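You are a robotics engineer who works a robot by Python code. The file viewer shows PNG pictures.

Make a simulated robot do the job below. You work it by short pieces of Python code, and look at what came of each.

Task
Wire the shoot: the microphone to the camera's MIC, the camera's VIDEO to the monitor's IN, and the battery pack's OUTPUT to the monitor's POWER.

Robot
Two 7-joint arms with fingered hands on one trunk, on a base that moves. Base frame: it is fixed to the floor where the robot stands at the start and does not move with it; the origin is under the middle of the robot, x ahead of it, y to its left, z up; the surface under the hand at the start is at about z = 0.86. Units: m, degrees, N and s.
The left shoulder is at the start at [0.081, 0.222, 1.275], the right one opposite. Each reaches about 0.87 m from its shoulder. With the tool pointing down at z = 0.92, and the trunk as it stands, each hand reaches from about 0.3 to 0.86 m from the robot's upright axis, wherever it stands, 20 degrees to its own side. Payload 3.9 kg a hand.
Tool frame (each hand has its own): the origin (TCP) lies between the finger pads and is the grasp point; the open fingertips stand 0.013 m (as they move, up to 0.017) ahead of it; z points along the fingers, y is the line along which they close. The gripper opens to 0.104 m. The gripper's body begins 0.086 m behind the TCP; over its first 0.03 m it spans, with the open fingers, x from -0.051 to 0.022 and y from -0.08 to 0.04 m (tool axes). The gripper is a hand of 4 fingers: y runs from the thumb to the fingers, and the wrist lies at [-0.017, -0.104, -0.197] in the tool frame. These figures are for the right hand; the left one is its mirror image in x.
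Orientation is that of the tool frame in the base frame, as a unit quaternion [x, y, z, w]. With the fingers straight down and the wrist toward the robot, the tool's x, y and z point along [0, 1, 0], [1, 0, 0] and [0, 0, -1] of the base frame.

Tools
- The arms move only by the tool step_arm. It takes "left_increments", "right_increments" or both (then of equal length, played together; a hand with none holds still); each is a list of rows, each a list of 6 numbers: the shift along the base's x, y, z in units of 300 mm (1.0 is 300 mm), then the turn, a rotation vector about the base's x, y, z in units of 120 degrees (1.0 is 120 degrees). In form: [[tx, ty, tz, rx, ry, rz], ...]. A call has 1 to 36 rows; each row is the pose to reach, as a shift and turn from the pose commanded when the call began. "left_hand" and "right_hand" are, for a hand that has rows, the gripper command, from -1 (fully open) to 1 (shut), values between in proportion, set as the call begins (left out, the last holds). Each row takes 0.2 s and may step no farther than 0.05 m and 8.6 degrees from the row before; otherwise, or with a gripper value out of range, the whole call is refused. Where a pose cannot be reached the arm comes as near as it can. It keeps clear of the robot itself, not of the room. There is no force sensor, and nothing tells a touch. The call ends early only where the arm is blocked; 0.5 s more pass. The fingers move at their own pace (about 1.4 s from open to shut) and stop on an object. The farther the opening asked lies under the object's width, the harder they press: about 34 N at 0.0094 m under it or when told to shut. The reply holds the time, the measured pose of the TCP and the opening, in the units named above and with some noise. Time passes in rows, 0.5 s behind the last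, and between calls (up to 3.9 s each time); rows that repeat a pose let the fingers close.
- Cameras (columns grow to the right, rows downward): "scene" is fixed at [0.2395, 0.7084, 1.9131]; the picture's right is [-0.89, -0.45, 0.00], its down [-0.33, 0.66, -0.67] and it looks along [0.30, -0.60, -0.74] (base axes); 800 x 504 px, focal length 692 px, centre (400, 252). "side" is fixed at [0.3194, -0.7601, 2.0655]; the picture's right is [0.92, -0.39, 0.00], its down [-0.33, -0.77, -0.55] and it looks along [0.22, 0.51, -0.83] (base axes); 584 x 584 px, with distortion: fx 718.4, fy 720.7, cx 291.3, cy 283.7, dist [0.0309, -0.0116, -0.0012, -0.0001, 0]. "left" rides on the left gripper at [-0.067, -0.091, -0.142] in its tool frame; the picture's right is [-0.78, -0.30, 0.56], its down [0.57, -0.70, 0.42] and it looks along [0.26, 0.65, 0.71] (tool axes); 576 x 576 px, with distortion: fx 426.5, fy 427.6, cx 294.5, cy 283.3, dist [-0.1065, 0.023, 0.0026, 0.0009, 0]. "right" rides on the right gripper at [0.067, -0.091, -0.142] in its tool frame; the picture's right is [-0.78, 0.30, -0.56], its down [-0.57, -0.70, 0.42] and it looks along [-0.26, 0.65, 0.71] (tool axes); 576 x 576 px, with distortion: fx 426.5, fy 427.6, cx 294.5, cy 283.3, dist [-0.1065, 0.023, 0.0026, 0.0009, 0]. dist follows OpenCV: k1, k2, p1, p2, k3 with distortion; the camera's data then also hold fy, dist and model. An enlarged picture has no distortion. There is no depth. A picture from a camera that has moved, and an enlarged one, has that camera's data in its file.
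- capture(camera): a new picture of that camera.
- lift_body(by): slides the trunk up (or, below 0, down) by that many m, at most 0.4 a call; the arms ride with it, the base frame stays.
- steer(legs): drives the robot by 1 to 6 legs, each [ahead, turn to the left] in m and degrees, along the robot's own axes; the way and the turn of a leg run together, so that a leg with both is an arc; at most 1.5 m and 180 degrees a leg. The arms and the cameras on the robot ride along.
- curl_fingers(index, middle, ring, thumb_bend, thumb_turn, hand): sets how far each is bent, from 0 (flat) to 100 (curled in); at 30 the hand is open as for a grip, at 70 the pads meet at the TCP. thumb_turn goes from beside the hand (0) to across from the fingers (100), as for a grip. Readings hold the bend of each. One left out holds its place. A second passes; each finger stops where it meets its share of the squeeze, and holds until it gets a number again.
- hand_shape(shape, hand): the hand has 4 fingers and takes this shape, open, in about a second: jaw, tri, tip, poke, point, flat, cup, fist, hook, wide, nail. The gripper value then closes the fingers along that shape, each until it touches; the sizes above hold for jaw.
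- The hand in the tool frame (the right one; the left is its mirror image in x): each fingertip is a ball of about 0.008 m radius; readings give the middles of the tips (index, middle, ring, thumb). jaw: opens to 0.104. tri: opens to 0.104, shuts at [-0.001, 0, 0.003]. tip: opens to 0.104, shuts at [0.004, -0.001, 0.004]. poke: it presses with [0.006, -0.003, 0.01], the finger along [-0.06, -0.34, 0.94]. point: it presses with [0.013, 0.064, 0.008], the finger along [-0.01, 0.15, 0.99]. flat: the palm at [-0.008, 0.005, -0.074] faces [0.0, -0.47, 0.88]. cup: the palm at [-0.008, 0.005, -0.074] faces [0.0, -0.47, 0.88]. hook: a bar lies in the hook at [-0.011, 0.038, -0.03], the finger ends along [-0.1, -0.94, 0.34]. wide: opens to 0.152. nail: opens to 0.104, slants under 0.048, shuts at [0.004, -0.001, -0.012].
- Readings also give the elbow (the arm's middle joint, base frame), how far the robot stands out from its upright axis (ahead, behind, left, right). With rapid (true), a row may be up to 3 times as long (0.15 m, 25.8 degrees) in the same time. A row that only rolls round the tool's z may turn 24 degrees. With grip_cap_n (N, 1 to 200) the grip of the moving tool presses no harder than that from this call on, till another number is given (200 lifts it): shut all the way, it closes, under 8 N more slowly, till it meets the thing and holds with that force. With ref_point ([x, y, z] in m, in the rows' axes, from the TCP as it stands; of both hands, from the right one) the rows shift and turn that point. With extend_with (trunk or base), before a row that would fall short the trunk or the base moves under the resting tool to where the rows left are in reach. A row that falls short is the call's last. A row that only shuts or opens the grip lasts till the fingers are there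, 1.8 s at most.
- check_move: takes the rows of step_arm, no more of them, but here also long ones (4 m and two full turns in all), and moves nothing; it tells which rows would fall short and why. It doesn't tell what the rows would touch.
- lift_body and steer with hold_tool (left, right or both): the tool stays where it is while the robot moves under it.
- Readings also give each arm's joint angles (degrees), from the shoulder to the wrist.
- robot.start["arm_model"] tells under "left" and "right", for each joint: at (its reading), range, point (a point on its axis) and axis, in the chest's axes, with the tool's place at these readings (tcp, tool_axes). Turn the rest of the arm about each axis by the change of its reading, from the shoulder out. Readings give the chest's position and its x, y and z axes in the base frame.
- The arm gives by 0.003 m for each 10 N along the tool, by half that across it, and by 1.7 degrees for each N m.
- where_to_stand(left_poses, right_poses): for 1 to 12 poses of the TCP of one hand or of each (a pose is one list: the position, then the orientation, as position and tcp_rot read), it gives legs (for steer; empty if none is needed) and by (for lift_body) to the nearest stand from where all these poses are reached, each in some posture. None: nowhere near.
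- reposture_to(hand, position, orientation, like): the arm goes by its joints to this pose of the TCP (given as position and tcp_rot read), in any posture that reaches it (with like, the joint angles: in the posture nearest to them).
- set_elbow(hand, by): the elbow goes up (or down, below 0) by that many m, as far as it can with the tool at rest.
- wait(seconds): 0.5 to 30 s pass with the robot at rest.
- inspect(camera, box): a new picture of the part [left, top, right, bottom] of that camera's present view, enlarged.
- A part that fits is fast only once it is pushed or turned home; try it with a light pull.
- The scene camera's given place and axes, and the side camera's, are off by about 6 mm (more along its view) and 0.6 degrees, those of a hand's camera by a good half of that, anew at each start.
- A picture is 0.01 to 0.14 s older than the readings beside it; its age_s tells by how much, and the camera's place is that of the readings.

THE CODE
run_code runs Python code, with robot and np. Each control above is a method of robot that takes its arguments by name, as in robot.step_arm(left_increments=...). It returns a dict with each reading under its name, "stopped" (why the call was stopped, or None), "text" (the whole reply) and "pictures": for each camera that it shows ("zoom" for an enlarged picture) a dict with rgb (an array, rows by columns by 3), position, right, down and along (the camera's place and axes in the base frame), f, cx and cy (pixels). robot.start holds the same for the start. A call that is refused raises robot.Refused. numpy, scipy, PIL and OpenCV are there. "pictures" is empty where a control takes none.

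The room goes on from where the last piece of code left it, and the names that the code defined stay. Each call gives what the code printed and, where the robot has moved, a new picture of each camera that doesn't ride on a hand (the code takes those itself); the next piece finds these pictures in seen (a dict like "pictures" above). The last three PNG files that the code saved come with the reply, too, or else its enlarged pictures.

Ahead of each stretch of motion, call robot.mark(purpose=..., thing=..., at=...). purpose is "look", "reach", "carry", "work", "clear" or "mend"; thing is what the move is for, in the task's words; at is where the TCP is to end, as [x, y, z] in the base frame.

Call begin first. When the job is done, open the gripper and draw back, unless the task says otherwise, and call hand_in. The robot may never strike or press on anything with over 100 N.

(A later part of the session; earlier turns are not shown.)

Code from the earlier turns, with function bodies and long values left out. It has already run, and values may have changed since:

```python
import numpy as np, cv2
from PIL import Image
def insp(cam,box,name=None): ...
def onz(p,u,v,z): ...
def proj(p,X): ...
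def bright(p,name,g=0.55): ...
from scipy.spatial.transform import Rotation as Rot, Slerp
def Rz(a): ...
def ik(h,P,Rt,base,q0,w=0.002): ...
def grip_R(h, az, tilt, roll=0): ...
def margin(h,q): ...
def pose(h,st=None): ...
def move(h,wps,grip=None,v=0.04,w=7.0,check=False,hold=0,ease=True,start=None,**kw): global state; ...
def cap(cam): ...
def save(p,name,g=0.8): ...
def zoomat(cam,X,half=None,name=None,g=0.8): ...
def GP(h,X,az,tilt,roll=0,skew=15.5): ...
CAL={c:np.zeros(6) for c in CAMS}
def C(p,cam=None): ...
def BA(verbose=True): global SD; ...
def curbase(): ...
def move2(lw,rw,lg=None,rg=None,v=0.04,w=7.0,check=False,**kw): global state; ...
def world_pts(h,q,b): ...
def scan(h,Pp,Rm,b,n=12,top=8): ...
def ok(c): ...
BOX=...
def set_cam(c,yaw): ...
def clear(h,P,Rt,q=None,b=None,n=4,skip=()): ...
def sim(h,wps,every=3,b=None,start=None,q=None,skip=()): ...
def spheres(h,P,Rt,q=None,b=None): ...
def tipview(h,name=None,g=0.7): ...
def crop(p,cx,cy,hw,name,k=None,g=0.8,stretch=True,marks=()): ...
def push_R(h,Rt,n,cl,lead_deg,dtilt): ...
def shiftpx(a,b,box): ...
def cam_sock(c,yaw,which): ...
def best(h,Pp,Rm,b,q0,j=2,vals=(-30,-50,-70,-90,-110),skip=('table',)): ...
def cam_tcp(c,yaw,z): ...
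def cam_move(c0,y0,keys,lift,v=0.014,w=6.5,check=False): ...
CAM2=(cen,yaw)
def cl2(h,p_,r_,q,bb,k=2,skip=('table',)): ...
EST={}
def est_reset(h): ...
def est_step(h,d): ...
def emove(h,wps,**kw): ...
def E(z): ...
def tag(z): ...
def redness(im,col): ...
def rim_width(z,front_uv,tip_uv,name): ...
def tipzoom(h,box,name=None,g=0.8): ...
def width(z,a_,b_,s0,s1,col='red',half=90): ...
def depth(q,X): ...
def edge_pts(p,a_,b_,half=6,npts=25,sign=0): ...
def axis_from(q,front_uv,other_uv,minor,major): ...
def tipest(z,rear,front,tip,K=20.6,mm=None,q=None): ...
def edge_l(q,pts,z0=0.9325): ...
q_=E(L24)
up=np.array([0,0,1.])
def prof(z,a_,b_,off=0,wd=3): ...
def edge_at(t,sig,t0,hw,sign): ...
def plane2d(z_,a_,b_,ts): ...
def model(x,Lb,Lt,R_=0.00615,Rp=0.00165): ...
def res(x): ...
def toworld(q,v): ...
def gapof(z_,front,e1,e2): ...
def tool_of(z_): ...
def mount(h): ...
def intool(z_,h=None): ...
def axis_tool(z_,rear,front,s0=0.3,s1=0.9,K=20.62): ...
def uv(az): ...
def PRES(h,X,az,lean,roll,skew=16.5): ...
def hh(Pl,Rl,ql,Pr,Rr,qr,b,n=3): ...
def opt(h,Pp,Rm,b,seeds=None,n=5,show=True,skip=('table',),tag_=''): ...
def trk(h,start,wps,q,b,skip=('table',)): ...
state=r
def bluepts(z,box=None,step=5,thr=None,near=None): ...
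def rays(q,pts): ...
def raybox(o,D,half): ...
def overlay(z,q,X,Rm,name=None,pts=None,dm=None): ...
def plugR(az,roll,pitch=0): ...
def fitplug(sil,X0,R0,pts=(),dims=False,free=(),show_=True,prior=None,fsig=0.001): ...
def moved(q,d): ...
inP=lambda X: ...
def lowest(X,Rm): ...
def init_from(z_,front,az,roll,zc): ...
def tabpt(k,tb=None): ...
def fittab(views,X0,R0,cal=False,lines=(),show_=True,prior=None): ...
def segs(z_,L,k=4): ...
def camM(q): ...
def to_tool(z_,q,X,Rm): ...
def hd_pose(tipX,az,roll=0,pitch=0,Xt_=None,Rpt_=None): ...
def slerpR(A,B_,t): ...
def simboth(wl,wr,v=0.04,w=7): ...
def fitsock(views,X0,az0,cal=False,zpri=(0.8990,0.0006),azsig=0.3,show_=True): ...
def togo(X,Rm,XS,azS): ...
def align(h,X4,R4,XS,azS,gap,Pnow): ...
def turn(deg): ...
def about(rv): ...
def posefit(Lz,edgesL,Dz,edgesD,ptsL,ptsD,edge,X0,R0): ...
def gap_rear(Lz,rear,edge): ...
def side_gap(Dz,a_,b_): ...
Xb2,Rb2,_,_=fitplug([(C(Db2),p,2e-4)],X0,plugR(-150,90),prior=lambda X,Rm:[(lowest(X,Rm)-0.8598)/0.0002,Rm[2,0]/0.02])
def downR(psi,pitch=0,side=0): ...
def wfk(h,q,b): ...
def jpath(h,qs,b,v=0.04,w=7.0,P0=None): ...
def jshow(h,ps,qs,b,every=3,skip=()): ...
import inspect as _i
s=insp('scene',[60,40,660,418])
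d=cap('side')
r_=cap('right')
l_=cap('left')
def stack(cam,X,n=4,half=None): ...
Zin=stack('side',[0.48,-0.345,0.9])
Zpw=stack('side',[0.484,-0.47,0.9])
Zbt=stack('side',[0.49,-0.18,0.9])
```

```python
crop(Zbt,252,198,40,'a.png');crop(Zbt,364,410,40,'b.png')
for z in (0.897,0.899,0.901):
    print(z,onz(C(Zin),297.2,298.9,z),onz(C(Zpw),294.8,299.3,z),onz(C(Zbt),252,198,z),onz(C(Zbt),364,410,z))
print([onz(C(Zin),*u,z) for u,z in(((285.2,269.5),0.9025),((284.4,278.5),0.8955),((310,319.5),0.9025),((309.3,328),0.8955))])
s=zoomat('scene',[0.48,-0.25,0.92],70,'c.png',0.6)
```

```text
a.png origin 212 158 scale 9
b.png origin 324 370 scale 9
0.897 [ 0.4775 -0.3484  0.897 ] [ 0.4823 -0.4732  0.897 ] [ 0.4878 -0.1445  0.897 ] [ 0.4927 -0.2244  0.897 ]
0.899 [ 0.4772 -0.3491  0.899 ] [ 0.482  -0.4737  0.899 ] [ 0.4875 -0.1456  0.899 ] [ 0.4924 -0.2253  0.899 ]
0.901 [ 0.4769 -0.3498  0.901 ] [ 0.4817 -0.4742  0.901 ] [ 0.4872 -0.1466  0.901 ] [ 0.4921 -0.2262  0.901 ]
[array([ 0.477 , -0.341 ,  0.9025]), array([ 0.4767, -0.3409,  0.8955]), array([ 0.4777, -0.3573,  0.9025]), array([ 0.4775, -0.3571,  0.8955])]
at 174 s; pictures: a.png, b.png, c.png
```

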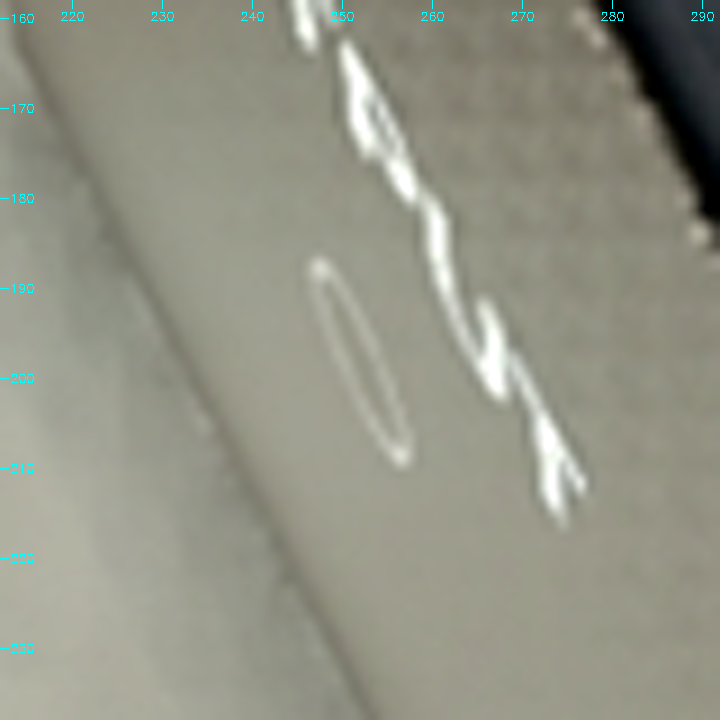

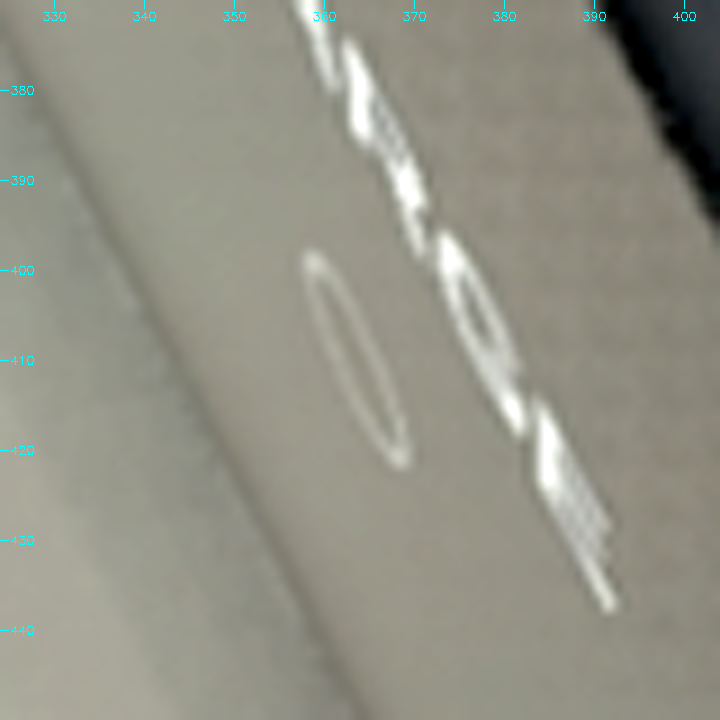

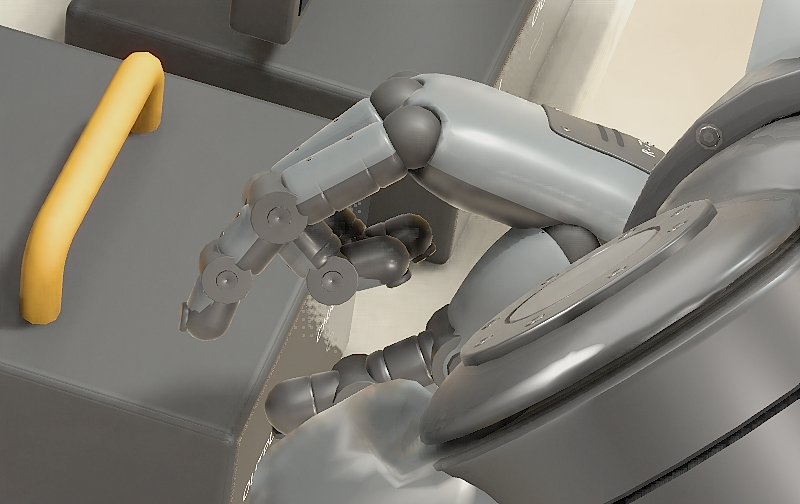

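```python
SI=np.array([0.4772,-0.3491,0.899]);azI=2.2;SP=np.array([0.482,-0.4737,0.899]);SO=np.array([0.4875,-0.1456,0.899]);azO=3.6
BOX['mon']=([0.560,-0.408],2.2,[0.080,0.1],0.86,0.932)
b=curbase();print(b,CAM2 if 'CAM2' in globals() else None)
cc=np.array([0.8216,-0.3242]);cy=-100.5
Rg=grip_R('right',90+cy,0);Pg=np.r_[cc,1.0705]+0.008*Rg[:,0]
print('grasp');scan('right',Pg,Rg,b,14,6)
Re=grip_R('right',90-6,0);Pe=np.r_[0.80,-0.41,1.09]+0.008*Re[:,0]
print('end');scan('right',Pe,Re,b,14,6)
Rg2=grip_R('right',270+cy,0);Pg2=np.r_[cc,1.0705]+0.008*Rg2[:,0]
print('grasp flipped');scan('right',Pg2,Rg2,b,14,6)
Re2=grip_R('right',270-6,0);Pe2=np.r_[0.80,-0.41,1.09]+0.008*Re2[:,0]
print('end flipped');scan('right',Pe2,Re2,b,14,6)
```

```text
(0.1813, -0.0199, -7.2, 1.3428) (array([ 0.8216, -0.3242]), np.float64(-99.61326536438557))
grasp
    [  88   35 -100   65   81  -96  140] m 19 elbow [ 0.52 -0.34  1.37] wrist [ 0.83 -0.22  1.27]
    [  71   29  -49   45 -148  109  -69] m 6 elbow [ 0.51 -0.34  1.3 ] wrist [ 0.83 -0.22  1.27]
    [  70   31  -68   62   51 -110  133] m 5 elbow [ 0.51 -0.35  1.29] wrist [ 0.83 -0.22  1.27]
    [  57    1   -7   46  -22 -111  104] m 4 elbow [ 0.49 -0.24  1.21] wrist [ 0.83 -0.22  1.27]
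    [ 55   3  10  59 140 113 -97] m 2 elbow [ 0.49 -0.26  1.2 ] wrist [ 0.83 -0.22  1.27]
    [  65   27  -57   60   39 -113  128] m 2 elbow [ 0.5  -0.34  1.26] wrist [ 0.83 -0.22  1.27]
end
    [ 36  60 -35  99  47 -65  38] m 44 elbow [ 0.36 -0.49  1.24] wrist [ 0.7  -0.41  1.29]
    [ 47  70 -53 101  54 -56  46] m 43 elbow [ 0.36 -0.51  1.3 ] wrist [ 0.7  -0.41  1.29]
    [ 68  77 -81 102  59 -44  55] m 42 elbow [ 0.37 -0.51  1.37] wrist [ 0.7  -0.41  1.29]
    [ 73  78 -88 102  60 -42  57] m 41 elbow [ 0.37 -0.51  1.38] wrist [ 0.7  -0.41  1.29]
    [ 30  46 -21  97  38 -74  28] m 40 elbow [ 0.36 -0.46  1.19] wrist [ 0.7  -0.41  1.29]
    [ 29  36 -12  96  30 -80  21] m 35 elbow [ 0.37 -0.42  1.15] wrist [ 0.7  -0.41  1.29]
grasp flipped
    [ 68  51 -61  60 117 -74 -71] m 41 elbow [ 0.46 -0.43  1.32] wrist [ 0.81 -0.43  1.27]
    [ 66  50 -58  60 114 -75 -70] m 39 elbow [ 0.46 -0.43  1.31] wrist [ 0.81 -0.43  1.27]
    [ 62  48 -49  61 107 -78 -69] m 36 elbow [ 0.46 -0.43  1.29] wrist [ 0.81 -0.43  1.27]
    [  82   50 -112   44  -16   68   79] m 35 elbow [ 0.48 -0.42  1.36] wrist [ 0.81 -0.43  1.27]
    [ 64  45 -57  37 -64  80  89] m 34 elbow [ 0.47 -0.42  1.29] wrist [ 0.81 -0.43  1.27]
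    [ 78  52 -81  58 133 -68 -76] m 31 elbow [ 0.47 -0.43  1.36] wrist [ 0.81 -0.43  1.27]
end flipped
at 174 s; pictures: none, as the robot has not moved
```

```python
import linecache
ks=sorted([k for k in linecache.cache if k.startswith('code')],key=lambda k:int(k[4:]) if k[4:].isdigit() else -1)
qr=np.array(state['right_joint angles']);ql=np.array(state['left_joint angles'])
Ph=Pg+[0,0,0.075]
scan('right',Ph,Rg,b,10,4)
qh,e=ik('right',Ph,Rg,b,[88,35,-100,65,81,-96,140]);print(qh,e)
ps,qs=jpath('right',[qr,qh],b);jshow('right',ps,qs,b,2)
ab=Rb2[:,0];print(Xb2,ab)
pin=Xb2-ab*0.0195;pin[2]=0.8735
Pk,Rk=GP('left',pin,-167.4,40,0,22);Pk0=Pk-Rk[:,2]*0.03+[0,0,0.02]
scan('left',Pk,Rk,b,10,5)
```

```text
[  97   36 -102   44  -95   98  -64] m 16 elbow [ 0.52 -0.33  1.41] wrist [ 0.83 -0.22  1.34]
    [  96   36 -100   44  -97   99  -64] m 16 elbow [ 0.52 -0.34  1.41] wrist [ 0.83 -0.22  1.34]
    [  90   37  -82   44 -113  105  -65] m 10 elbow [ 0.52 -0.35  1.38] wrist [ 0.83 -0.22  1.34]
    [  69  -12   32   44  -62 -107   89] m 8 elbow [ 0.5  -0.18  1.25] wrist [ 0.83 -0.22  1.34]
[  94.1678   39.217   -97.4623   68.4422   83.4012 -101.5368  138.1215] 3.842203440301354e-06
0 [  47   61 -123  128  -75  -80  153] [ 0.49 -0.09  1.03] elb [ 0.36 -0.49  1.24] [(0.062, 'ringpip', 'bath'), (0.072, 'ringpip', 'bat')]
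2 [  51   59 -121  123  -62  -82  152] [ 0.56 -0.13  1.  ] elb [ 0.38 -0.48  1.25] [(0.008, 'ringpip', 'bath'), (0.026, 'thumb', 'bat')]
4 [  55   57 -119  118  -48  -84  151] [ 0.62 -0.17  0.99] elb [ 0.4  -0.47  1.26] [(-0.011, 'thumb', 'bath'), (0.011, 'thumb', 'bat')]
6 [  59   55 -116  112  -34  -86  149] [ 0.68 -0.21  0.98] elb [ 0.42 -0.46  1.27] [(-0.005, 'heel', 'bath'), (-0.002, 'flange', 'bath')]
8 [  64   53 -114  106  -18  -88  148] [ 0.74 -0.26  0.99] elb [ 0.44 -0.45  1.28] [(-0.022, 'ringpip', 'lens'), (0.003, 'idxpip', 'lens')]
10 [  69   51 -111  100   -1  -90  146] [ 0.79 -0.31  1.01] elb [ 0.45 -0.44  1.3 ] [(-0.028, 'fore0.70', 'scr'), (-0.016, 'idxpip', 'camh')]
12 [  74   49 -109   94   15  -92  145] [ 0.82 -0.35  1.04] elb [ 0.47 -0.42  1.32] [(-0.019, 'thumb', 'camb'), (-0.008, 'thumb', 'camh')]
14 [  79   46 -106   88   32  -95  143] [ 0.83 -0.38  1.07] elb [ 0.48 -0.41  1.34] [(-0.02, 'thumb', 'camh'), (0.013, 'thumb', 'camb')]
16 [  84   44 -103   82   48  -97  141] [ 0.84 -0.38  1.09] elb [ 0.5  -0.39  1.36] [(0.013, 'thumb', 'camh'), (0.046, 'thumb', 'camb')]
18 [  89   42 -101   76   65  -99  140] [ 0.84 -0.37  1.11] elb [ 0.5  -0.37  1.38] [(0.046, 'thumb', 'camh'), (0.07, 'ringpip', 'camh')]
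20 [  93   40  -98   70   80 -101  138] [ 0.83 -0.33  1.14] elb [ 0.51 -0.36  1.4 ] [(0.075, 'ringpip', 'camh'), (0.082, 'idxpip', 'camh')]
21 [  94   39  -97   68   83 -102  138] [ 0.83 -0.33  1.15] elb [ 0.51 -0.35  1.4 ] [(0.078, 'ringpip', 'camh'), (0.083, 'idxpip', 'camh')]
[0.5258 0.1749 0.8702] [-0.976  -0.2177  0.0081]
    [ 36  76 -88  88 -39  46 121] m 51 elbow [0.43 0.44 1.28] wrist [0.63 0.31 1.04]
    [ 31  75 -81  87 -43  48 123] m 48 elbow [0.42 0.44 1.27] wrist [0.63 0.31 1.04]
    [  6  63 -40  83 -71  64 135] m 37 elbow [0.36 0.43 1.2 ] wrist [0.63 0.31 1.04]
    [ -7  39 -10 104  78 -87 -23] m 28 elbow [0.29 0.37 1.11] wrist [0.63 0.31 1.04]
    [  -6   32    0   82 -108   92  135] m 23 elbow [0.3  0.35 1.1 ] wrist [0.63 0.31 1.04]
at 174 s; pictures: none, as the robot has not moved
```

```python
Pl,Rl=pose('left');Pr,Rr=pose('right')
Ph=Pg+[0,0,0.058]
rw=[(np.array([0.55,-0.13,1.11]),slerpR(Rr,Rg,0.2)),(np.array([0.70,-0.25,1.145]),slerpR(Rr,Rg,0.65)),(Ph,Rg)]
print('right');qh=sim('right',rw,3);move('right',rw,check=True)
Pk0=Pk+[0.01,0.004,0.045]
lw=[(np.array([0.73,-0.03,1.02]),slerpR(Rl,Rk,0.3)),(np.array([0.61,0.15,0.98]),slerpR(Rl,Rk,0.85)),(Pk0,Rk)]
print('left');qk=sim('left',lw,3);move('left',lw,check=True)
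simboth(lw,rw)
```

```text
right
0 [  46   63 -122  133  -75  -80  152] 0.0 elb [ 0.35 -0.5   1.25] [(0.078, 'ringpip', 'bath'), (0.092, 'ringpip', 'bat'), (0.094, 'thumb', 'bat')]
3 [-38  23 -45 142 -56 -35  84] 0.0049 elb [ 0.04 -0.31  1.12] [(0.094, 'ringk', 'scr'), (0.103, 'ringpip', 'scr'), (0.106, 'palm', 'scr')]
6 [-29 -11 -43 139 -49 -61  55] 0.0 elb [ 0.13 -0.15  1.08] [(0.071, 'ringpip', 'scr'), (0.082, 'ringk', 'scr'), (0.093, 'palm', 'scr')]
9 [ -1 -21 -25 124 -53 -85  59] 0.0 elb [ 0.26 -0.14  1.08] [(0.086, 'ringpip', 'scr'), (0.1, 'ringk', 'scr'), (0.104, 'palm', 'scr')]
12 [  27  -20   -5  100  -55 -101   69] 0.0 elb [ 0.38 -0.16  1.11] [(0.084, 'idxpip', 'camh'), (0.097, 'ringpip', 'camh'), (0.114, 'idxpip', 'camb')]
15 [  52  -12   10   65  -50 -110   84] 0.0 elb [ 0.47 -0.19  1.18] [(0.065, 'ringpip', 'camh'), (0.07, 'idxpip', 'camh'), (0.084, 'elbow', 'scr')]
17 [  64   -7   15   45  -46 -111   93] 0.0 elb [ 0.5  -0.2   1.23] [(0.062, 'ringpip', 'camh'), (0.067, 'idxpip', 'camh'), (0.076, 'thumb', 'camh')]
18 rows: right hand would fall short: row 3, 4, 5, 6, 7, 8, 9, 10, 11, 12, 13, 14, 15, 16, 17, 18 (row 3: the arm would meet the robot's body; short by 0.025 m and 5.0 degrees; another posture of the arm reaches the last pose; with extend_with the robot looks for a place from which the rows are in reach)
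right fingertips at the last pose, as now bent (base frame): [[0.835, -0.348, 1.124], [0.82, -0.32, 1.174], [0.802, -0.314, 1.182], [0.834, -0.305, 1.125]]
left
0 [ 38  34 -56 102  30 -61  83] 0.0 elb [0.49 0.29 1.16] [(0.07, 'ringpip', 'mic'), (0.08, 'knuck', 'boom2'), (0.08, 'ringk', 'boom2')]
3 [ 32  55 -46 114  63 -55  52] 0.0 elb [0.46 0.38 1.21] [(0.093, 'ringpip', 'mic'), (0.096, 'ringk', 'boom1'), (0.106, 'knuck', 'boom1')]
6 [ 20  69 -36 116  92 -55  17] 0.0 elb [0.41 0.44 1.24] [(0.134, 'ringpip', 'table'), (0.142, 'ringpip', 'mic'), (0.143, 'idxpip', 'mic')]
9 [  9  73 -32 113 106 -62 -13] 0.0 elb [0.37 0.45 1.25] [(0.081, 'ringpip', 'table'), (0.106, 'idxpip', 'table'), (0.118, 'ringk', 'table')]
11 [  7  72 -34 110 106 -63 -20] 0.0 elb [0.36 0.45 1.24] [(0.046, 'ringpip', 'table'), (0.072, 'idxpip', 'table'), (0.082, 'ringk', 'table')]
12 rows: every row is in reach
left fingertips at the last pose, as now bent (base frame): [[0.563, 0.161, 0.916], [0.595, 0.2, 0.948], [0.609, 0.214, 0.944], [0.547, 0.205, 0.922]]
hands nearest [(0.104, 'j6', 'idxpip', 0), (0.126, 'j6', 'idxpip', 1), (0.161, 'hcam', 'idxpip', 2)] end (0.384, 'j6', 'elbow', 17)
at 174 s; pictures: scene, side
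```

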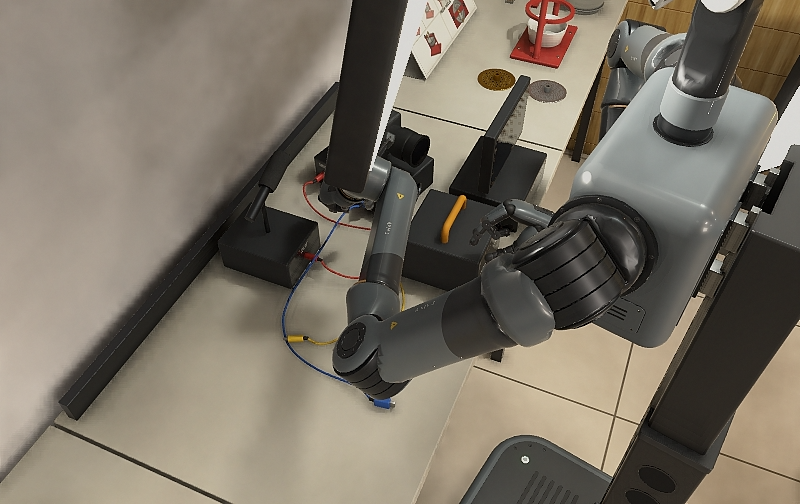

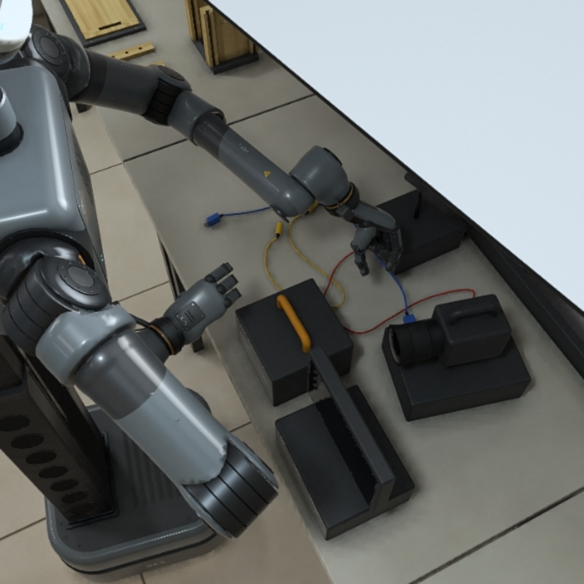

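```python
qh,e=ik('right',Ph,Rg,b,[92,38,-98,67,82,-100,139])
def jl(t): return wfk('right',qr+(qh-qr)*t,b)
rw=[]
for t,Pw in((0.12,[0.56,-0.13,1.06]),(0.3,[0.66,-0.2,1.10]),(0.5,[0.755,-0.27,1.135]),(0.75,[0.815,-0.32,1.14])):
    rw.append((np.array(Pw),jl(t)[1]))
rw.append((Ph,Rg))
qh2=sim('right',rw,2);c=move('right',rw,check=True)
simboth(lw,rw)
```

```text
0 [  47   63 -122  130  -75  -80  152] 0.0 elb [ 0.36 -0.5   1.25] [(0.068, 'ringpip', 'bath'), (0.082, 'thumb', 'bat'), (0.084, 'ringpip', 'bat')]
2 [  51   67 -116  134  -59  -80  144] 0.0 elb [ 0.36 -0.5   1.28] [(0.065, 'ringpip', 'bath'), (0.07, 'thumb', 'bath'), (0.084, 'thumb', 'bat')]
4 [  55   67 -109  136  -41  -87  137] 0.0 elb [ 0.37 -0.5   1.29] [(0.068, 'thumb', 'bath'), (0.069, 'ringk', 'scr'), (0.07, 'palm', 'scr')]
6 [  59   65 -101  133  -23  -94  131] 0.0 elb [ 0.39 -0.49  1.3 ] [(0.074, 'palm', 'scr'), (0.081, 'flange', 'scr'), (0.083, 'fore0.85', 'scr')]
8 [  62   61  -93  126   -7 -101  128] 0.0 elb [ 0.42 -0.47  1.3 ] [(0.066, 'fore0.85', 'scr'), (0.067, 'fore0.70', 'scr'), (0.084, 'j6', 'scr')]
10 [  64   54  -86  115    5 -107  127] 0.0 elb [ 0.44 -0.45  1.3 ] [(0.068, 'fore0.70', 'scr'), (0.079, 'ringpip', 'camh'), (0.08, 'fore0.85', 'scr')]
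12 [  65   49  -80  104   15 -111  127] 0.0 elb [ 0.46 -0.43  1.29] [(0.073, 'ringpip', 'camh'), (0.074, 'thumb', 'camh'), (0.087, 'fore0.70', 'scr')]
14 [  74   44  -83   92   33 -113  134] 0.0 elb [ 0.49 -0.4   1.32] [(0.074, 'ringpip', 'camh'), (0.074, 'thumb', 'camh'), (0.087, 'idxpip', 'camh')]
16 [  75   41  -78   83   44 -113  134] 0.0 elb [ 0.5  -0.39  1.32] [(0.072, 'ringpip', 'camh'), (0.078, 'thumb', 'camh'), (0.082, 'idxpip', 'camh')]
18 [  76   37  -73   72   54 -113  134] 0.0 elb [ 0.5  -0.37  1.32] [(0.066, 'ringpip', 'camh'), (0.073, 'idxpip', 'camh'), (0.078, 'thumb', 'camh')]
20 [  77   36  -71   66   59 -113  133] 0.0 elb [ 0.51 -0.36  1.32] [(0.062, 'ringpip', 'camh'), (0.067, 'idxpip', 'camh'), (0.076, 'thumb', 'camh')]
21 rows: every row is in reach
right fingertips at the last pose, as now bent (base frame): [[0.835, -0.348, 1.124], [0.82, -0.32, 1.174], [0.802, -0.314, 1.182], [0.834, -0.305, 1.125]]
hands nearest [(0.104, 'j6', 'idxpip', 0), (0.126, 'j6', 'idxpip', 1), (0.158, 'hcam', 'idxpip', 2)] end (0.41, 'j6', 'j6', 20)
at 174 s; pictures: scene, side
```

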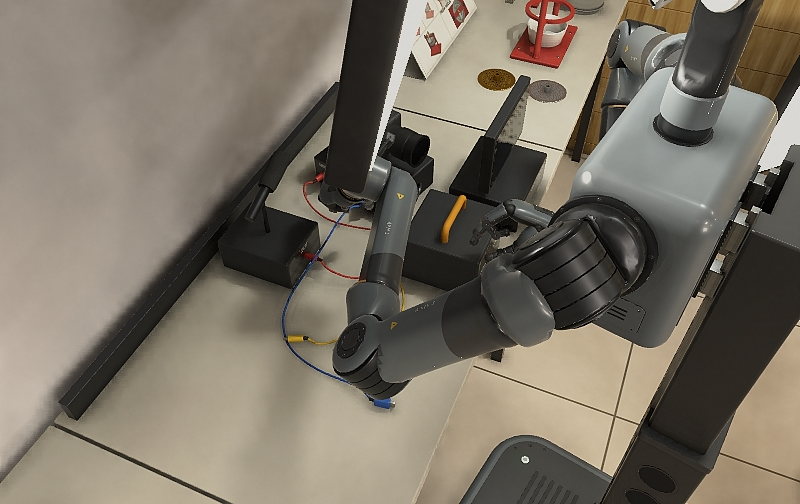

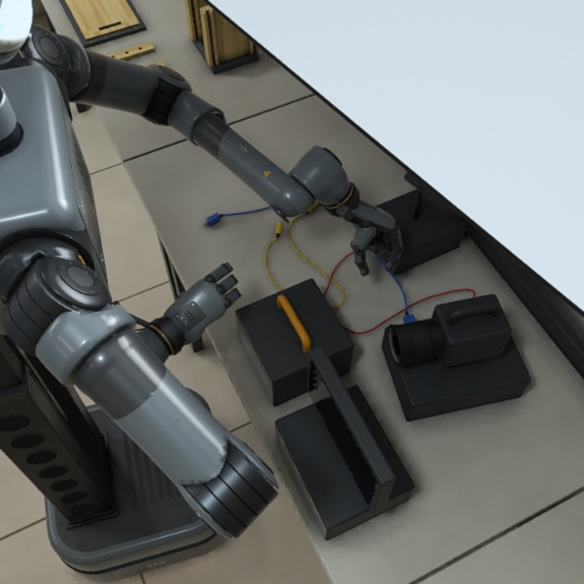

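```python
Dcam=insp('side',[375,275,545,445]);Dcam['cam']='side'
im=np.ascontiguousarray((255*(Dcam['rgb']/255)**0.55).astype(np.uint8))
def drawcam(im,q,c,yaw):
    M=Rz(yaw)
    pts=[proj(q,np.r_[c,0]+M@[sx*0.0775,sy*0.108,0]+[0,0,0.932]) for sx,sy in((1,1),(1,-1),(-1,-1),(-1,1))]
    for p in pts: cv2.drawMarker(im,tuple(np.round(p).astype(int)),(0,255,0),cv2.MARKER_CROSS,9,1)
    for sy in(-0.038,0,0.038): cv2.drawMarker(im,tuple(np.round(proj(q,np.r_[c,0]+M@[0,sy,0]+[0,0,1.086])).astype(int)),(255,0,0),cv2.MARKER_CROSS,9,1)
drawcam(im,C(Dcam),cc,cy);Image.fromarray(im).save('a.png')
Sb=zoomat('scene',Xb2);overlay(Sb,C(Sb),Xb2,Rb2,'b.png');Db=zoomat('side',Xb2);overlay(Db,C(Db),Xb2,Rb2,'c.png')
W=GP('left',[0.62,-0.11,1.085],-150,40,0,22)
lw2=[(Pk+[0,0,0.05],Rk),GP('left',[0.58,0.12,1.04],-163,40,0,22),W]
qW=sim('left',lw2,4,start=(Pk,Rk),q=qk)
for t in np.linspace(0,1,5):
    y_=cy+(-6-cy)*t;c_=cc+(np.array([0.80,-0.41])-cc)*t;R_=grip_R('right',90+y_,0);P_=np.r_[c_,1.0995]+0.008*R_[:,0]
    q_,e=ik('right',P_,R_,b,qh2 if t==0 else q_);print(np.round(q_),round(e,4),hh(*W,qW,P_,R_,q_,b,2))
```

```text
0 [  6  69 -36 108 103 -61 -21] 0.0 elb [0.36 0.45 1.23] [(0.022, 'ringpip', 'table'), (0.047, 'idxpip', 'table'), (0.057, 'ringk', 'table')]
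4 [ 13  78 -27 123 110 -64  -1] 0.0 elb [0.38 0.46 1.28] [(0.164, 'ringpip', 'table'), (0.189, 'idxpip', 'table'), (0.2, 'ringk', 'table')]
8 [ 32  61 -40 125  88 -62  34] 0.0 elb [0.46 0.4  1.23] [(0.132, 'ringpip', 'bat'), (0.133, 'idxpip', 'bat'), (0.134, 'idxpip', 'bath')]
11 [ 41  48 -48 121  76 -62  48] 0.0 elb [0.5  0.34 1.21] [(0.108, 'ringpip', 'bat'), (0.118, 'ringpip', 'bath'), (0.122, 'idxpip', 'bath')]
[  75.   34.  -72.   65.   58. -110.  134.] 0.0 [(0.113, 'knuck', 'j6'), (0.114, 'knuck', 'fore0.85')]
[  72.   47.  -74.   83.   52. -100.  119.] 0.0 [(0.103, 'knuck', 'j6'), (0.126, 'knuck', 'fore0.85')]
[ 68.  59. -75.  95.  48. -84. 102.] 0.0 [(0.128, 'knuck', 'j6'), (0.14, 'idxpip', 'j6')]
[ 65.  70. -74. 102.  49. -66.  81.] 0.0 [(0.175, 'knuck', 'j6'), (0.177, 'idxpip', 'j6')]
[ 63.  77. -74. 102.  59. -48.  52.] 0.0 [(0.21, 'knuck', 'hcam'), (0.214, 'idxpip', 'hcam')]
at 174 s; pictures: a.png, b.png, c.png
```

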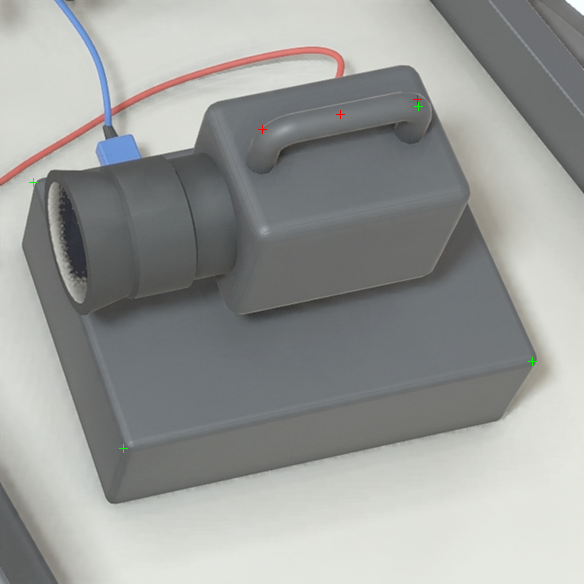

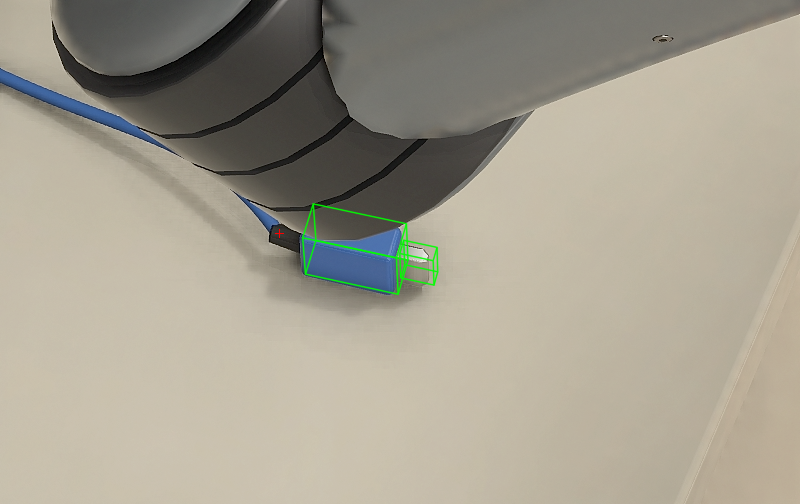

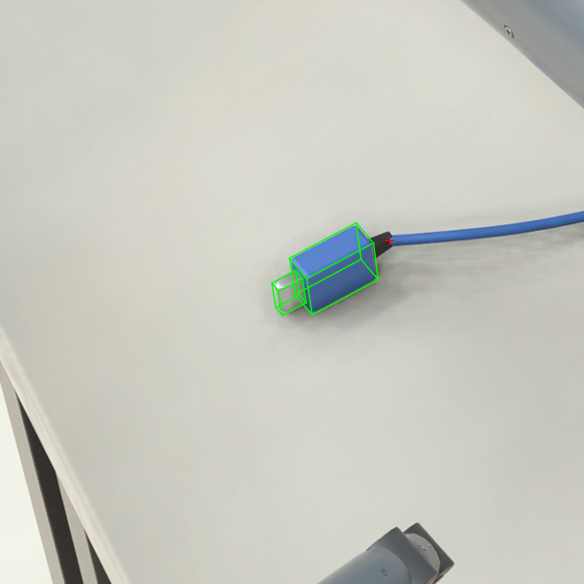

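```python
BOXn=dict(BOX)
set_cam([0.80,-0.41],-6)
nI=uv(azI)
FIN=GP('left',SI-nI*0.0195+np.cross(up,nI)*0.0035,azI,40,-90,22)
PRE=(FIN[0]-nI*0.025,FIN[1])
lw3=[GP('left',[0.60,-0.235,1.10],-115,40,-8,22),GP('left',[0.49,-0.275,1.08],-65,40,-35,22),GP('left',[0.425,-0.325,0.97],-15,40,-75,22),PRE]
qP=sim('left',lw3,2,start=W,q=qW)
qF,e=ik('left',*FIN,b,qP);print(np.round(qF),e,clear('left',*FIN,qF,b,5));print(np.round(world_pts('left',qF,b),3))
print({k:np.round(v[0],3) for k,v in spheres('left',*FIN).items()})
BOX.update(BOXn)
print(robot.where_to_stand(left_poses=[[float(x) for x in np.r_[p,Rot.from_matrix(r).as_quat()]] for p,r in [W]+lw3+[FIN]])['text'])
```

```text
0 [ 41  46 -50 121  71 -62  54] 0.0 elb [0.5  0.33 1.21] [(0.109, 'ringpip', 'bat'), (0.115, 'ringpip', 'bath'), (0.124, 'idxpip', 'bath')]
2 [ 44  36 -55 120  54 -67  79] 0.0 elb [0.51 0.29 1.19] [(0.107, 'ringpip', 'bath'), (0.113, 'ringpip', 'bat'), (0.123, 'thumb', 'bath')]
4 [ 46  28 -59 119  41 -75  99] 0.0 elb [0.52 0.24 1.18] [(0.095, 'ringpip', 'bath'), (0.1, 'thumb', 'scr'), (0.105, 'idxpip', 'scr')]
6 [ 45  22 -61 119  36 -83 115] 0.0 elb [0.52 0.22 1.16] [(0.078, 'thumb', 'scr'), (0.079, 'ringpip', 'bath'), (0.088, 'idxpip', 'scr')]
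8 [ 43  16 -62 120  32 -91 130] 0.0 elb [0.5  0.19 1.15] [(0.066, 'ringpip', 'bath'), (0.066, 'thumb', 'scr'), (0.069, 'idxpip', 'scr')]
10 [ 39  10 -65 120  28 -98 145] 0.0 elb [0.48 0.17 1.13] [(0.06, 'idxpip', 'scr'), (0.061, 'thumb', 'scr'), (0.069, 'ringpip', 'bath')]
12 [  35    4  -67  120   25 -104  159] 0.0 elb [0.46 0.15 1.11] [(0.062, 'idxpip', 'scr'), (0.066, 'thumb', 'scr'), (0.067, 'idxpip', 'bath')]
14 [  29    1  -69  119   20 -103  170] 0.0 elb [0.42 0.14 1.09] [(0.068, 'idxpip', 'scr'), (0.073, 'idxpip', 'bath'), (0.073, 'thumb', 'scr')]
16 [ 10  -5 -71 117   4 -97 170] 0.0 elb [0.33 0.13 1.06] [(0.062, 'idxpip', 'bat'), (0.081, 'idxpip', 'scr'), (0.084, 'thumb', 'scr')]
18 [ -9  -9 -73 113  -9 -86 170] 0.0 elb [0.24 0.12 1.06] [(0.055, 'idxpip', 'bat'), (0.076, 'knuck', 'bat'), (0.09, 'idxpip', 'mon')]
20 [-28 -13 -73 107 -19 -70 170] 0.0 elb [0.16 0.11 1.09] [(0.07, 'idxpip', 'bat'), (0.072, 'idxpip', 'mon'), (0.084, 'knuck', 'bat')]
22 [-43 -18 -70 100 -23 -53 170] 0.0 elb [0.11 0.08 1.13] [(0.067, 'idxpip', 'mon'), (0.077, 'idxpip', 'table'), (0.085, 'thumb', 'bat')]
24 [-49 -21 -64  90 -20 -31 170] 0.0059 elb [0.1  0.07 1.15] [(0.05, 'idxpip', 'table'), (0.065, 'thumb', 'mon'), (0.066, 'hcam', 'bat')]
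26 [-45 -21 -60  83 -12 -20 170] 0.015 elb [0.11 0.07 1.14] [(0.044, 'idxpip', 'table'), (0.055, 'thumb', 'mon'), (0.065, 'idxpip', 'mon')]
[-40. -21. -58.  83.  -8. -23. 170.] 0.016647489404677862 [(0.019, 'idxpip', 'table'), (0.031, 'thumb', 'mon'), (0.04, 'idxpip', 'mon'), (0.048, 'knuck', 'table'), (0.049, 'hcam', 'bat')]
[[ 0.27   0.124  1.343]
 [ 0.265  0.193  1.347]
 [ 0.218  0.163  1.281]
 [ 0.126  0.071  1.123]
 [ 0.172 -0.022  1.077]
 [ 0.345 -0.166  0.994]
 [ 0.363 -0.209  0.966]]
{'wrist': array([ 0.337, -0.185,  1.003]), 'flange': array([ 0.366, -0.242,  0.959]), 'heel': array([ 0.39 , -0.262,  0.939]), 'palm': array([ 0.361, -0.287,  0.911]), 'knuck': array([ 0.391, -0.284,  0.869]), 'ringk': array([ 0.362, -0.311,  0.887]), 'hcam': array([ 0.424, -0.172,  0.959]), 'thumb': array([ 0.432, -0.297,  0.936]), 'ringpip': array([ 0.398, -0.35 ,  0.888]), 'idxpip': array([ 0.425, -0.322,  0.858])}
legs: [[0.0, -90.0], [0.15, 0.0], [0.0, 90.0]]
by: 0.0
at 174 s; pictures: scene, side
```

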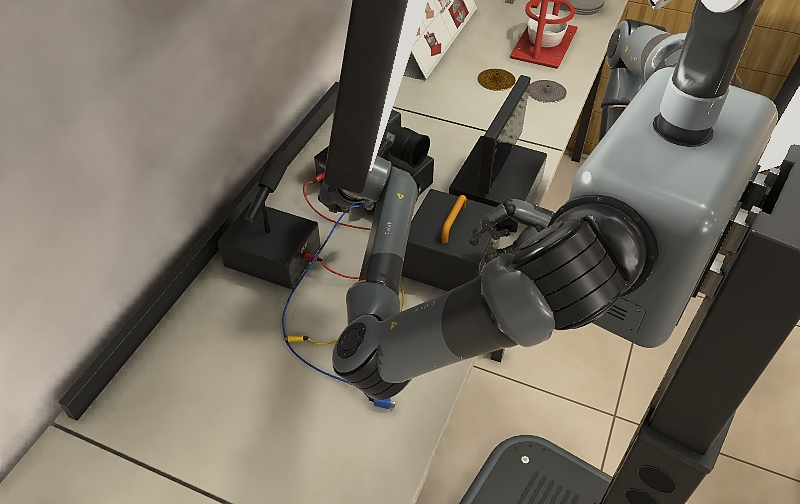

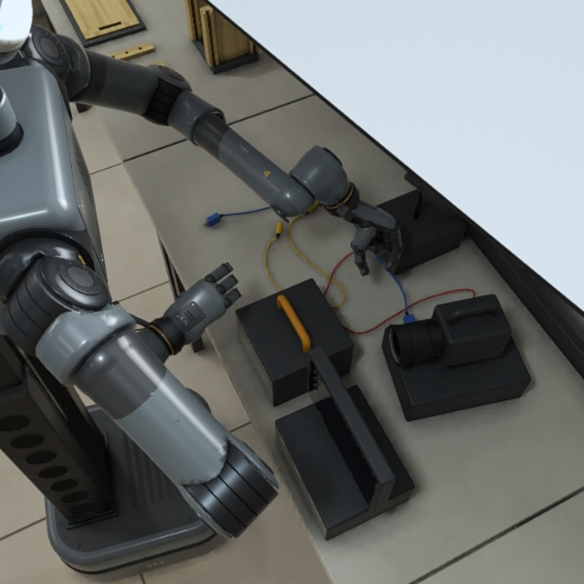

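```python
def P7(p,r): return [float(x) for x in np.r_[p,Rot.from_matrix(r).as_quat()]]
for nm,pp in (('W',W),('PRE',PRE),('FIN',FIN)):
    print(nm,robot.where_to_stand(left_poses=[P7(*pp)])['text'].replace('\n',' '))
scan('left',*FIN,b,20,10)
Ak=Rk.T@ab  # the plug's axis in the tool frame
def plugdir(R_): a=R_@Ak;return int(np.degrees(np.arctan2(a[1],a[0]))),int(np.degrees(np.arcsin(a[2])))
for qf0 in ([19,2,-94,79,-36,-40,-83],[19,2,-94,79,144,40,97]):
    qf,e=ik('left',*PRE,b,qf0);print('final',np.round(qf),e)
    for t in np.linspace(0,1,9):
        q_=qW+(qf-qW)*t;p_,r_=wfk('left',q_,b);print('  ',np.round(q_).astype(int),np.round(p_,2),plugdir(r_),'tool z',np.round(r_[:,2],2),'y',np.round(r_[:,1],2))
```

```text
W legs: [] by: 0.0
PRE legs: [[0.0, -90.0], [0.075, 0.0], [0.0, 90.0]] by: 0.0
FIN legs: [[0.0, -90.0], [0.075, 0.0], [0.0, 90.0]] by: 0.0
    [ 23   1 -97  78 -34 -42 -78] m 24 elbow [0.38 0.15 1.07] wrist [ 0.34 -0.18  1.  ]
    [  36    0 -106   79  -29  -46  -65] m 23 elbow [0.43 0.13 1.1 ] wrist [ 0.34 -0.18  1.  ]
    [  36    0 -107   79  -29  -46  -64] m 23 elbow [0.44 0.13 1.1 ] wrist [ 0.34 -0.18  1.  ]
    [ 12   0 -89  78 -38 -37 -90] m 23 elbow [0.33 0.15 1.06] wrist [ 0.34 -0.18  1.  ]
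    [  39    0 -109   79  -28  -47  -61] m 22 elbow [0.45 0.13 1.11] wrist [ 0.34 -0.18  1.  ]
    [  5  -1 -84  77 -39 -34 -98] m 21 elbow [0.3  0.15 1.06] wrist [ 0.34 -0.18  1.  ]
    [  53   -4 -119   80  -22  -51  -47] m 19 elbow [0.48 0.09 1.15] wrist [ 0.34 -0.18  1.  ]
    [  -6   -5  -77   77  -41  -30 -112] m 18 elbow [0.25 0.14 1.06] wrist [ 0.34 -0.18  1.  ]
    [ -26  -14  -65   77  -36  -23 -143] m 8 elbow [0.17 0.1  1.09] wrist [ 0.34 -0.18  1.  ]
    [ -37  -21  -42   79 -162   20  -39] m 2 elbow [0.14 0.08 1.11] wrist [ 0.34 -0.18  1.  ]
final [ 16.   0. -96.  78. -38. -42. -82.] 3.4964632399977303e-06
   [ 41  48 -48 121  76 -62  48] [ 0.62 -0.11  1.09] (-150, 0) tool z [-0.56 -0.32 -0.77] y [ 0.71 -0.66 -0.24]
   [ 38  42 -54 115  61 -60  32] [ 0.64 -0.11  1.01] (-160, -14) tool z [-0.38 -0.18 -0.91] y [ 0.62 -0.78 -0.11]
   [ 35  36 -60 110  47 -57  15] [ 0.64 -0.12  0.95] (-175, -30) tool z [-0.16 -0.03 -0.99] y [ 0.43 -0.9  -0.05]
   [ 32  30 -66 105  33 -54  -1] [ 0.63 -0.13  0.9 ] (162, -45) tool z [ 0.12  0.08 -0.99] y [ 0.18 -0.98 -0.06]
   [ 29  24 -72  99  19 -52 -17] [ 0.62 -0.15  0.86] (126, -54) tool z [ 0.42  0.11 -0.9 ] y [-0.1  -0.98 -0.16]
   [ 26  18 -78  94   5 -49 -33] [ 0.59 -0.19  0.85] (83, -52) tool z [ 0.68  0.01 -0.74] y [-0.35 -0.87 -0.33]
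   [ 22  12 -84  89 -10 -47 -49] [ 0.56 -0.23  0.85] (48, -39) tool z [ 0.84 -0.2  -0.51] y [-0.5  -0.67 -0.55]
   [ 19   6 -90  83 -24 -44 -65] [ 0.5  -0.29  0.87] (23, -21) tool z [ 0.84 -0.48 -0.25] y [-0.48 -0.44 -0.76]
   [ 16   0 -96  78 -38 -42 -82] [ 0.43 -0.35  0.9 ] (2, 0) tool z [ 0.67 -0.74 -0.  ] y [-0.28 -0.25 -0.93]
final [ 23.   1. -84.  89. 162.  45.  78.] 0.0001264237167937959
   [ 41  48 -48 121  76 -62  48] [ 0.62 -0.11  1.09] (-150, 0) tool z [-0.56 -0.32 -0.77] y [ 0.71 -0.66 -0.24]
   [ 38  42 -53 117  86 -49  52] [ 0.58 -0.17  1.08] (-147, 23) tool z [-0.73 -0.51 -0.46] y [ 0.67 -0.68 -0.29]
   [ 36  36 -57 113  97 -35  55] [ 0.55 -0.23  1.09] (-139, 45) tool z [-0.75 -0.65 -0.09] y [ 0.63 -0.68 -0.38]
   [ 34  30 -62 109 108 -22  59] [ 0.53 -0.27  1.1 ] (-115, 64) tool z [-0.62 -0.74  0.26] y [ 0.57 -0.66 -0.49]
   [ 32  25 -66 105 119  -8  63] [ 0.53 -0.31  1.09] (-58, 67) tool z [-0.37 -0.79  0.49] y [ 0.48 -0.61 -0.63]
   [ 30  19 -70 101 130   5  67] [ 0.53 -0.33  1.06] (-23, 53) tool z [-0.04 -0.81  0.58] y [ 0.34 -0.56 -0.76]
   [ 27  13 -75  97 140  19  70] [ 0.51 -0.35  1.01] (-10, 34) tool z [ 0.28 -0.82  0.5 ] y [ 0.15 -0.48 -0.87]
   [ 25   7 -79  93 151  32  74] [ 0.48 -0.35  0.96] (-3, 15) tool z [ 0.53 -0.8   0.29] y [-0.06 -0.38 -0.92]
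   [ 23   1 -84  89 162  45  78] [ 0.43 -0.35  0.9 ] (2, 0) tool z [ 0.67 -0.74  0.  ] y [-0.28 -0.25 -0.93]
at 174 s; pictures: scene, side
```

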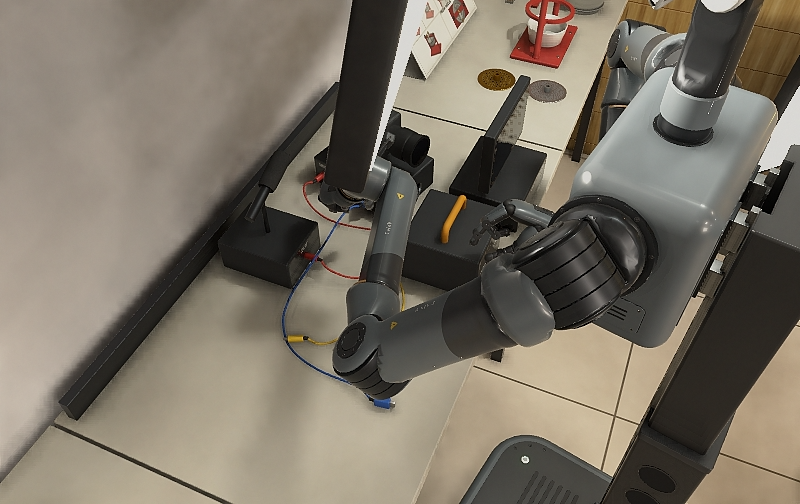

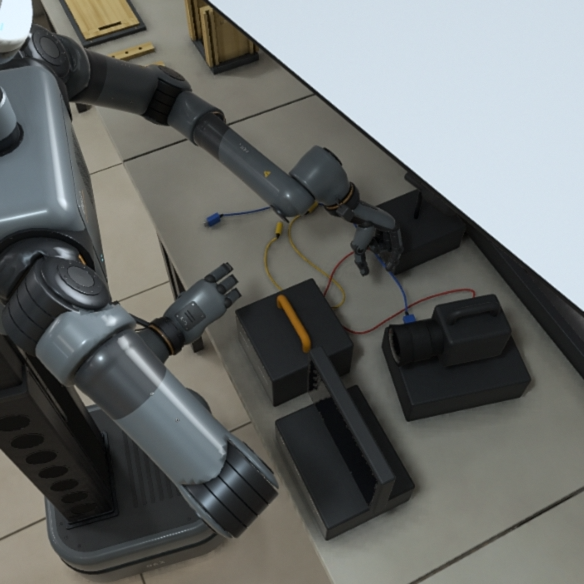

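```python
def arc(b,d,t):
    h0=np.radians(b[2]);tt=np.radians(t)
    ch=d*(np.sin(tt/2)/(tt/2) if abs(tt)>1e-6 else 1);return (b[0]+ch*np.cos(h0+tt/2),b[1]+ch*np.sin(h0+tt/2),b[2]+t,b[3])
import time;t0=time.time()
for d_,t_ in((-0.12,0),(-0.2,0),(-0.12,-20),(-0.2,-20),(-0.2,-40),(-0.28,-20),(-0.28,0),(-0.2,20)):
    bb=arc(b,d_,t_);print(d_,t_,np.round(bb,3))
    for sd in([23,1,-97,78,-34,-42,-78],[23,10,-60,80,150,40,90],[20,30,-20,90,60,-30,165]):
        q_=opt('left',*FIN,bb,seeds=[np.array(sd,float)],n=0,show=False)
        if q_ is not None:
            Wp=world_pts('left',q_,bb);loc=(Wp-[bb[0],bb[1],0])@Rz(bb[2]);print('     ',np.round(q_).astype(int),'m',int(margin('left',q_)),'elbow(local)',np.round(loc[3],2),'wrist',np.round(loc[5],2))
print(time.time()-t0)
```

```text
-0.12 0 [ 0.062 -0.005 -7.2    1.343]
      [ 38   1 -94  68 -23 -31 -73] m 24 elbow(local) [0.25 0.18 1.11] wrist [ 0.3  -0.14  1.  ]
-0.2 0 [-0.017  0.005 -7.2    1.343]
      [ 47  -2 -94  55 -20 -20 -68] m 21 elbow(local) [0.28 0.16 1.14] wrist [ 0.38 -0.14  1.  ]
-0.12 -20 [  0.067   0.015 -27.2     1.343]
      [ 34  17 -87  80 -28 -41 -66] m 39 elbow(local) [0.24 0.26 1.11] wrist [ 0.33 -0.05  1.  ]
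-0.2 -20 [ -0.009   0.039 -27.2     1.343]
      [ 41  16 -86  70 -23 -31 -64] m 38 elbow(local) [0.27 0.25 1.13] wrist [ 0.41 -0.04  1.  ]
-0.2 -40 [  0.007   0.07  -47.2     1.343]
      [ 30  32 -76  83 -27 -41 -60] m 54 elbow(local) [0.23 0.34 1.13] wrist [0.41 0.07 1.  ]
-0.28 -20 [ -0.085   0.062 -27.2     1.343]
      [ 47  11 -85  52 -21 -19 -61] m 34 elbow(local) [0.3  0.22 1.15] wrist [ 0.49 -0.03  1.  ]
-0.28 0 [-0.096  0.015 -7.2    1.343]
      [ 47 -14 -81  31  -2  -6 -96] m 9 elbow(local) [0.26 0.1  1.15] wrist [ 0.46 -0.14  1.  ]
-0.2 20 [-0.017 -0.03  12.8    1.343]
      [ 43 -20 -97  42  -2 -10 -98] m 2 elbow(local) [0.23 0.08 1.14] wrist [ 0.31 -0.23  1.  ]
1.205223798751831
at 174 s; pictures: none, as the robot has not moved
```

```python
cc=np.array([0.8228,-0.3243]);cy=-100.4;set_cam(cc,cy)
Rg=grip_R('right',90+cy,0);Pg=np.r_[cc,1.0705]+0.008*Rg[:,0];Ph=Pg+[0,0,0.058];rw[-1]=(Ph,Rg)
c=move2(lw,rw,check=True);assert ok(c)
robot.mark(purpose='reach',thing='camera handle (right) and blue plug for the monitor IN (left)',at=[float(x) for x in Ph])
r=robot.hand_shape(shape='jaw',hand='right');state=r
r=move2(lw,rw,rg=0.25,lg=0.45)
L1=tipview('left','a.png');R1=cap('right');R1['cam']='right';save(R1,'b.png',0.6)
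L1f=cap('left');L1f['cam']='left';save(L1f,'c.png',0.7)
```

```text
21 every row is in reach
left fingertips at the last pose, as now bent (base frame): [[0.563, 0.161, 0.916], [0.595, 0.2, 0.948], [0.609, 0.214, 0.944], [0.547, 0.205, 0.922]]
right fingertips at the last pose, as now bent (base frame): [[0.837, -0.348, 1.124], [0.821, -0.32, 1.174], [0.803, -0.314, 1.182], [0.835, -0.305, 1.125]]
t 179.9 stopped None base [0.1813, -0.0199, -7.2] chest z 1.3445
  left [0.5622, 0.1849, 0.92] [0.897, 0.28, -0.34, -0.024] open 0.0256 q [10.0, 74.1, -38.4, 109.5, 108.9, -60.1, -21.6] elbow [0.3705, 0.4532, 1.2528]
  right [0.8297, -0.327, 1.1274] [0.996, -0.09, 0.0, 0.002] open 0.0377 q [73.5, 33.8, -65.2, 65.3, 52.3, -115.1, 131.1] elbow [0.5075, -0.3578, 1.3085]
at 180 s; pictures: scene, side, a.png, b.png, c.png
```

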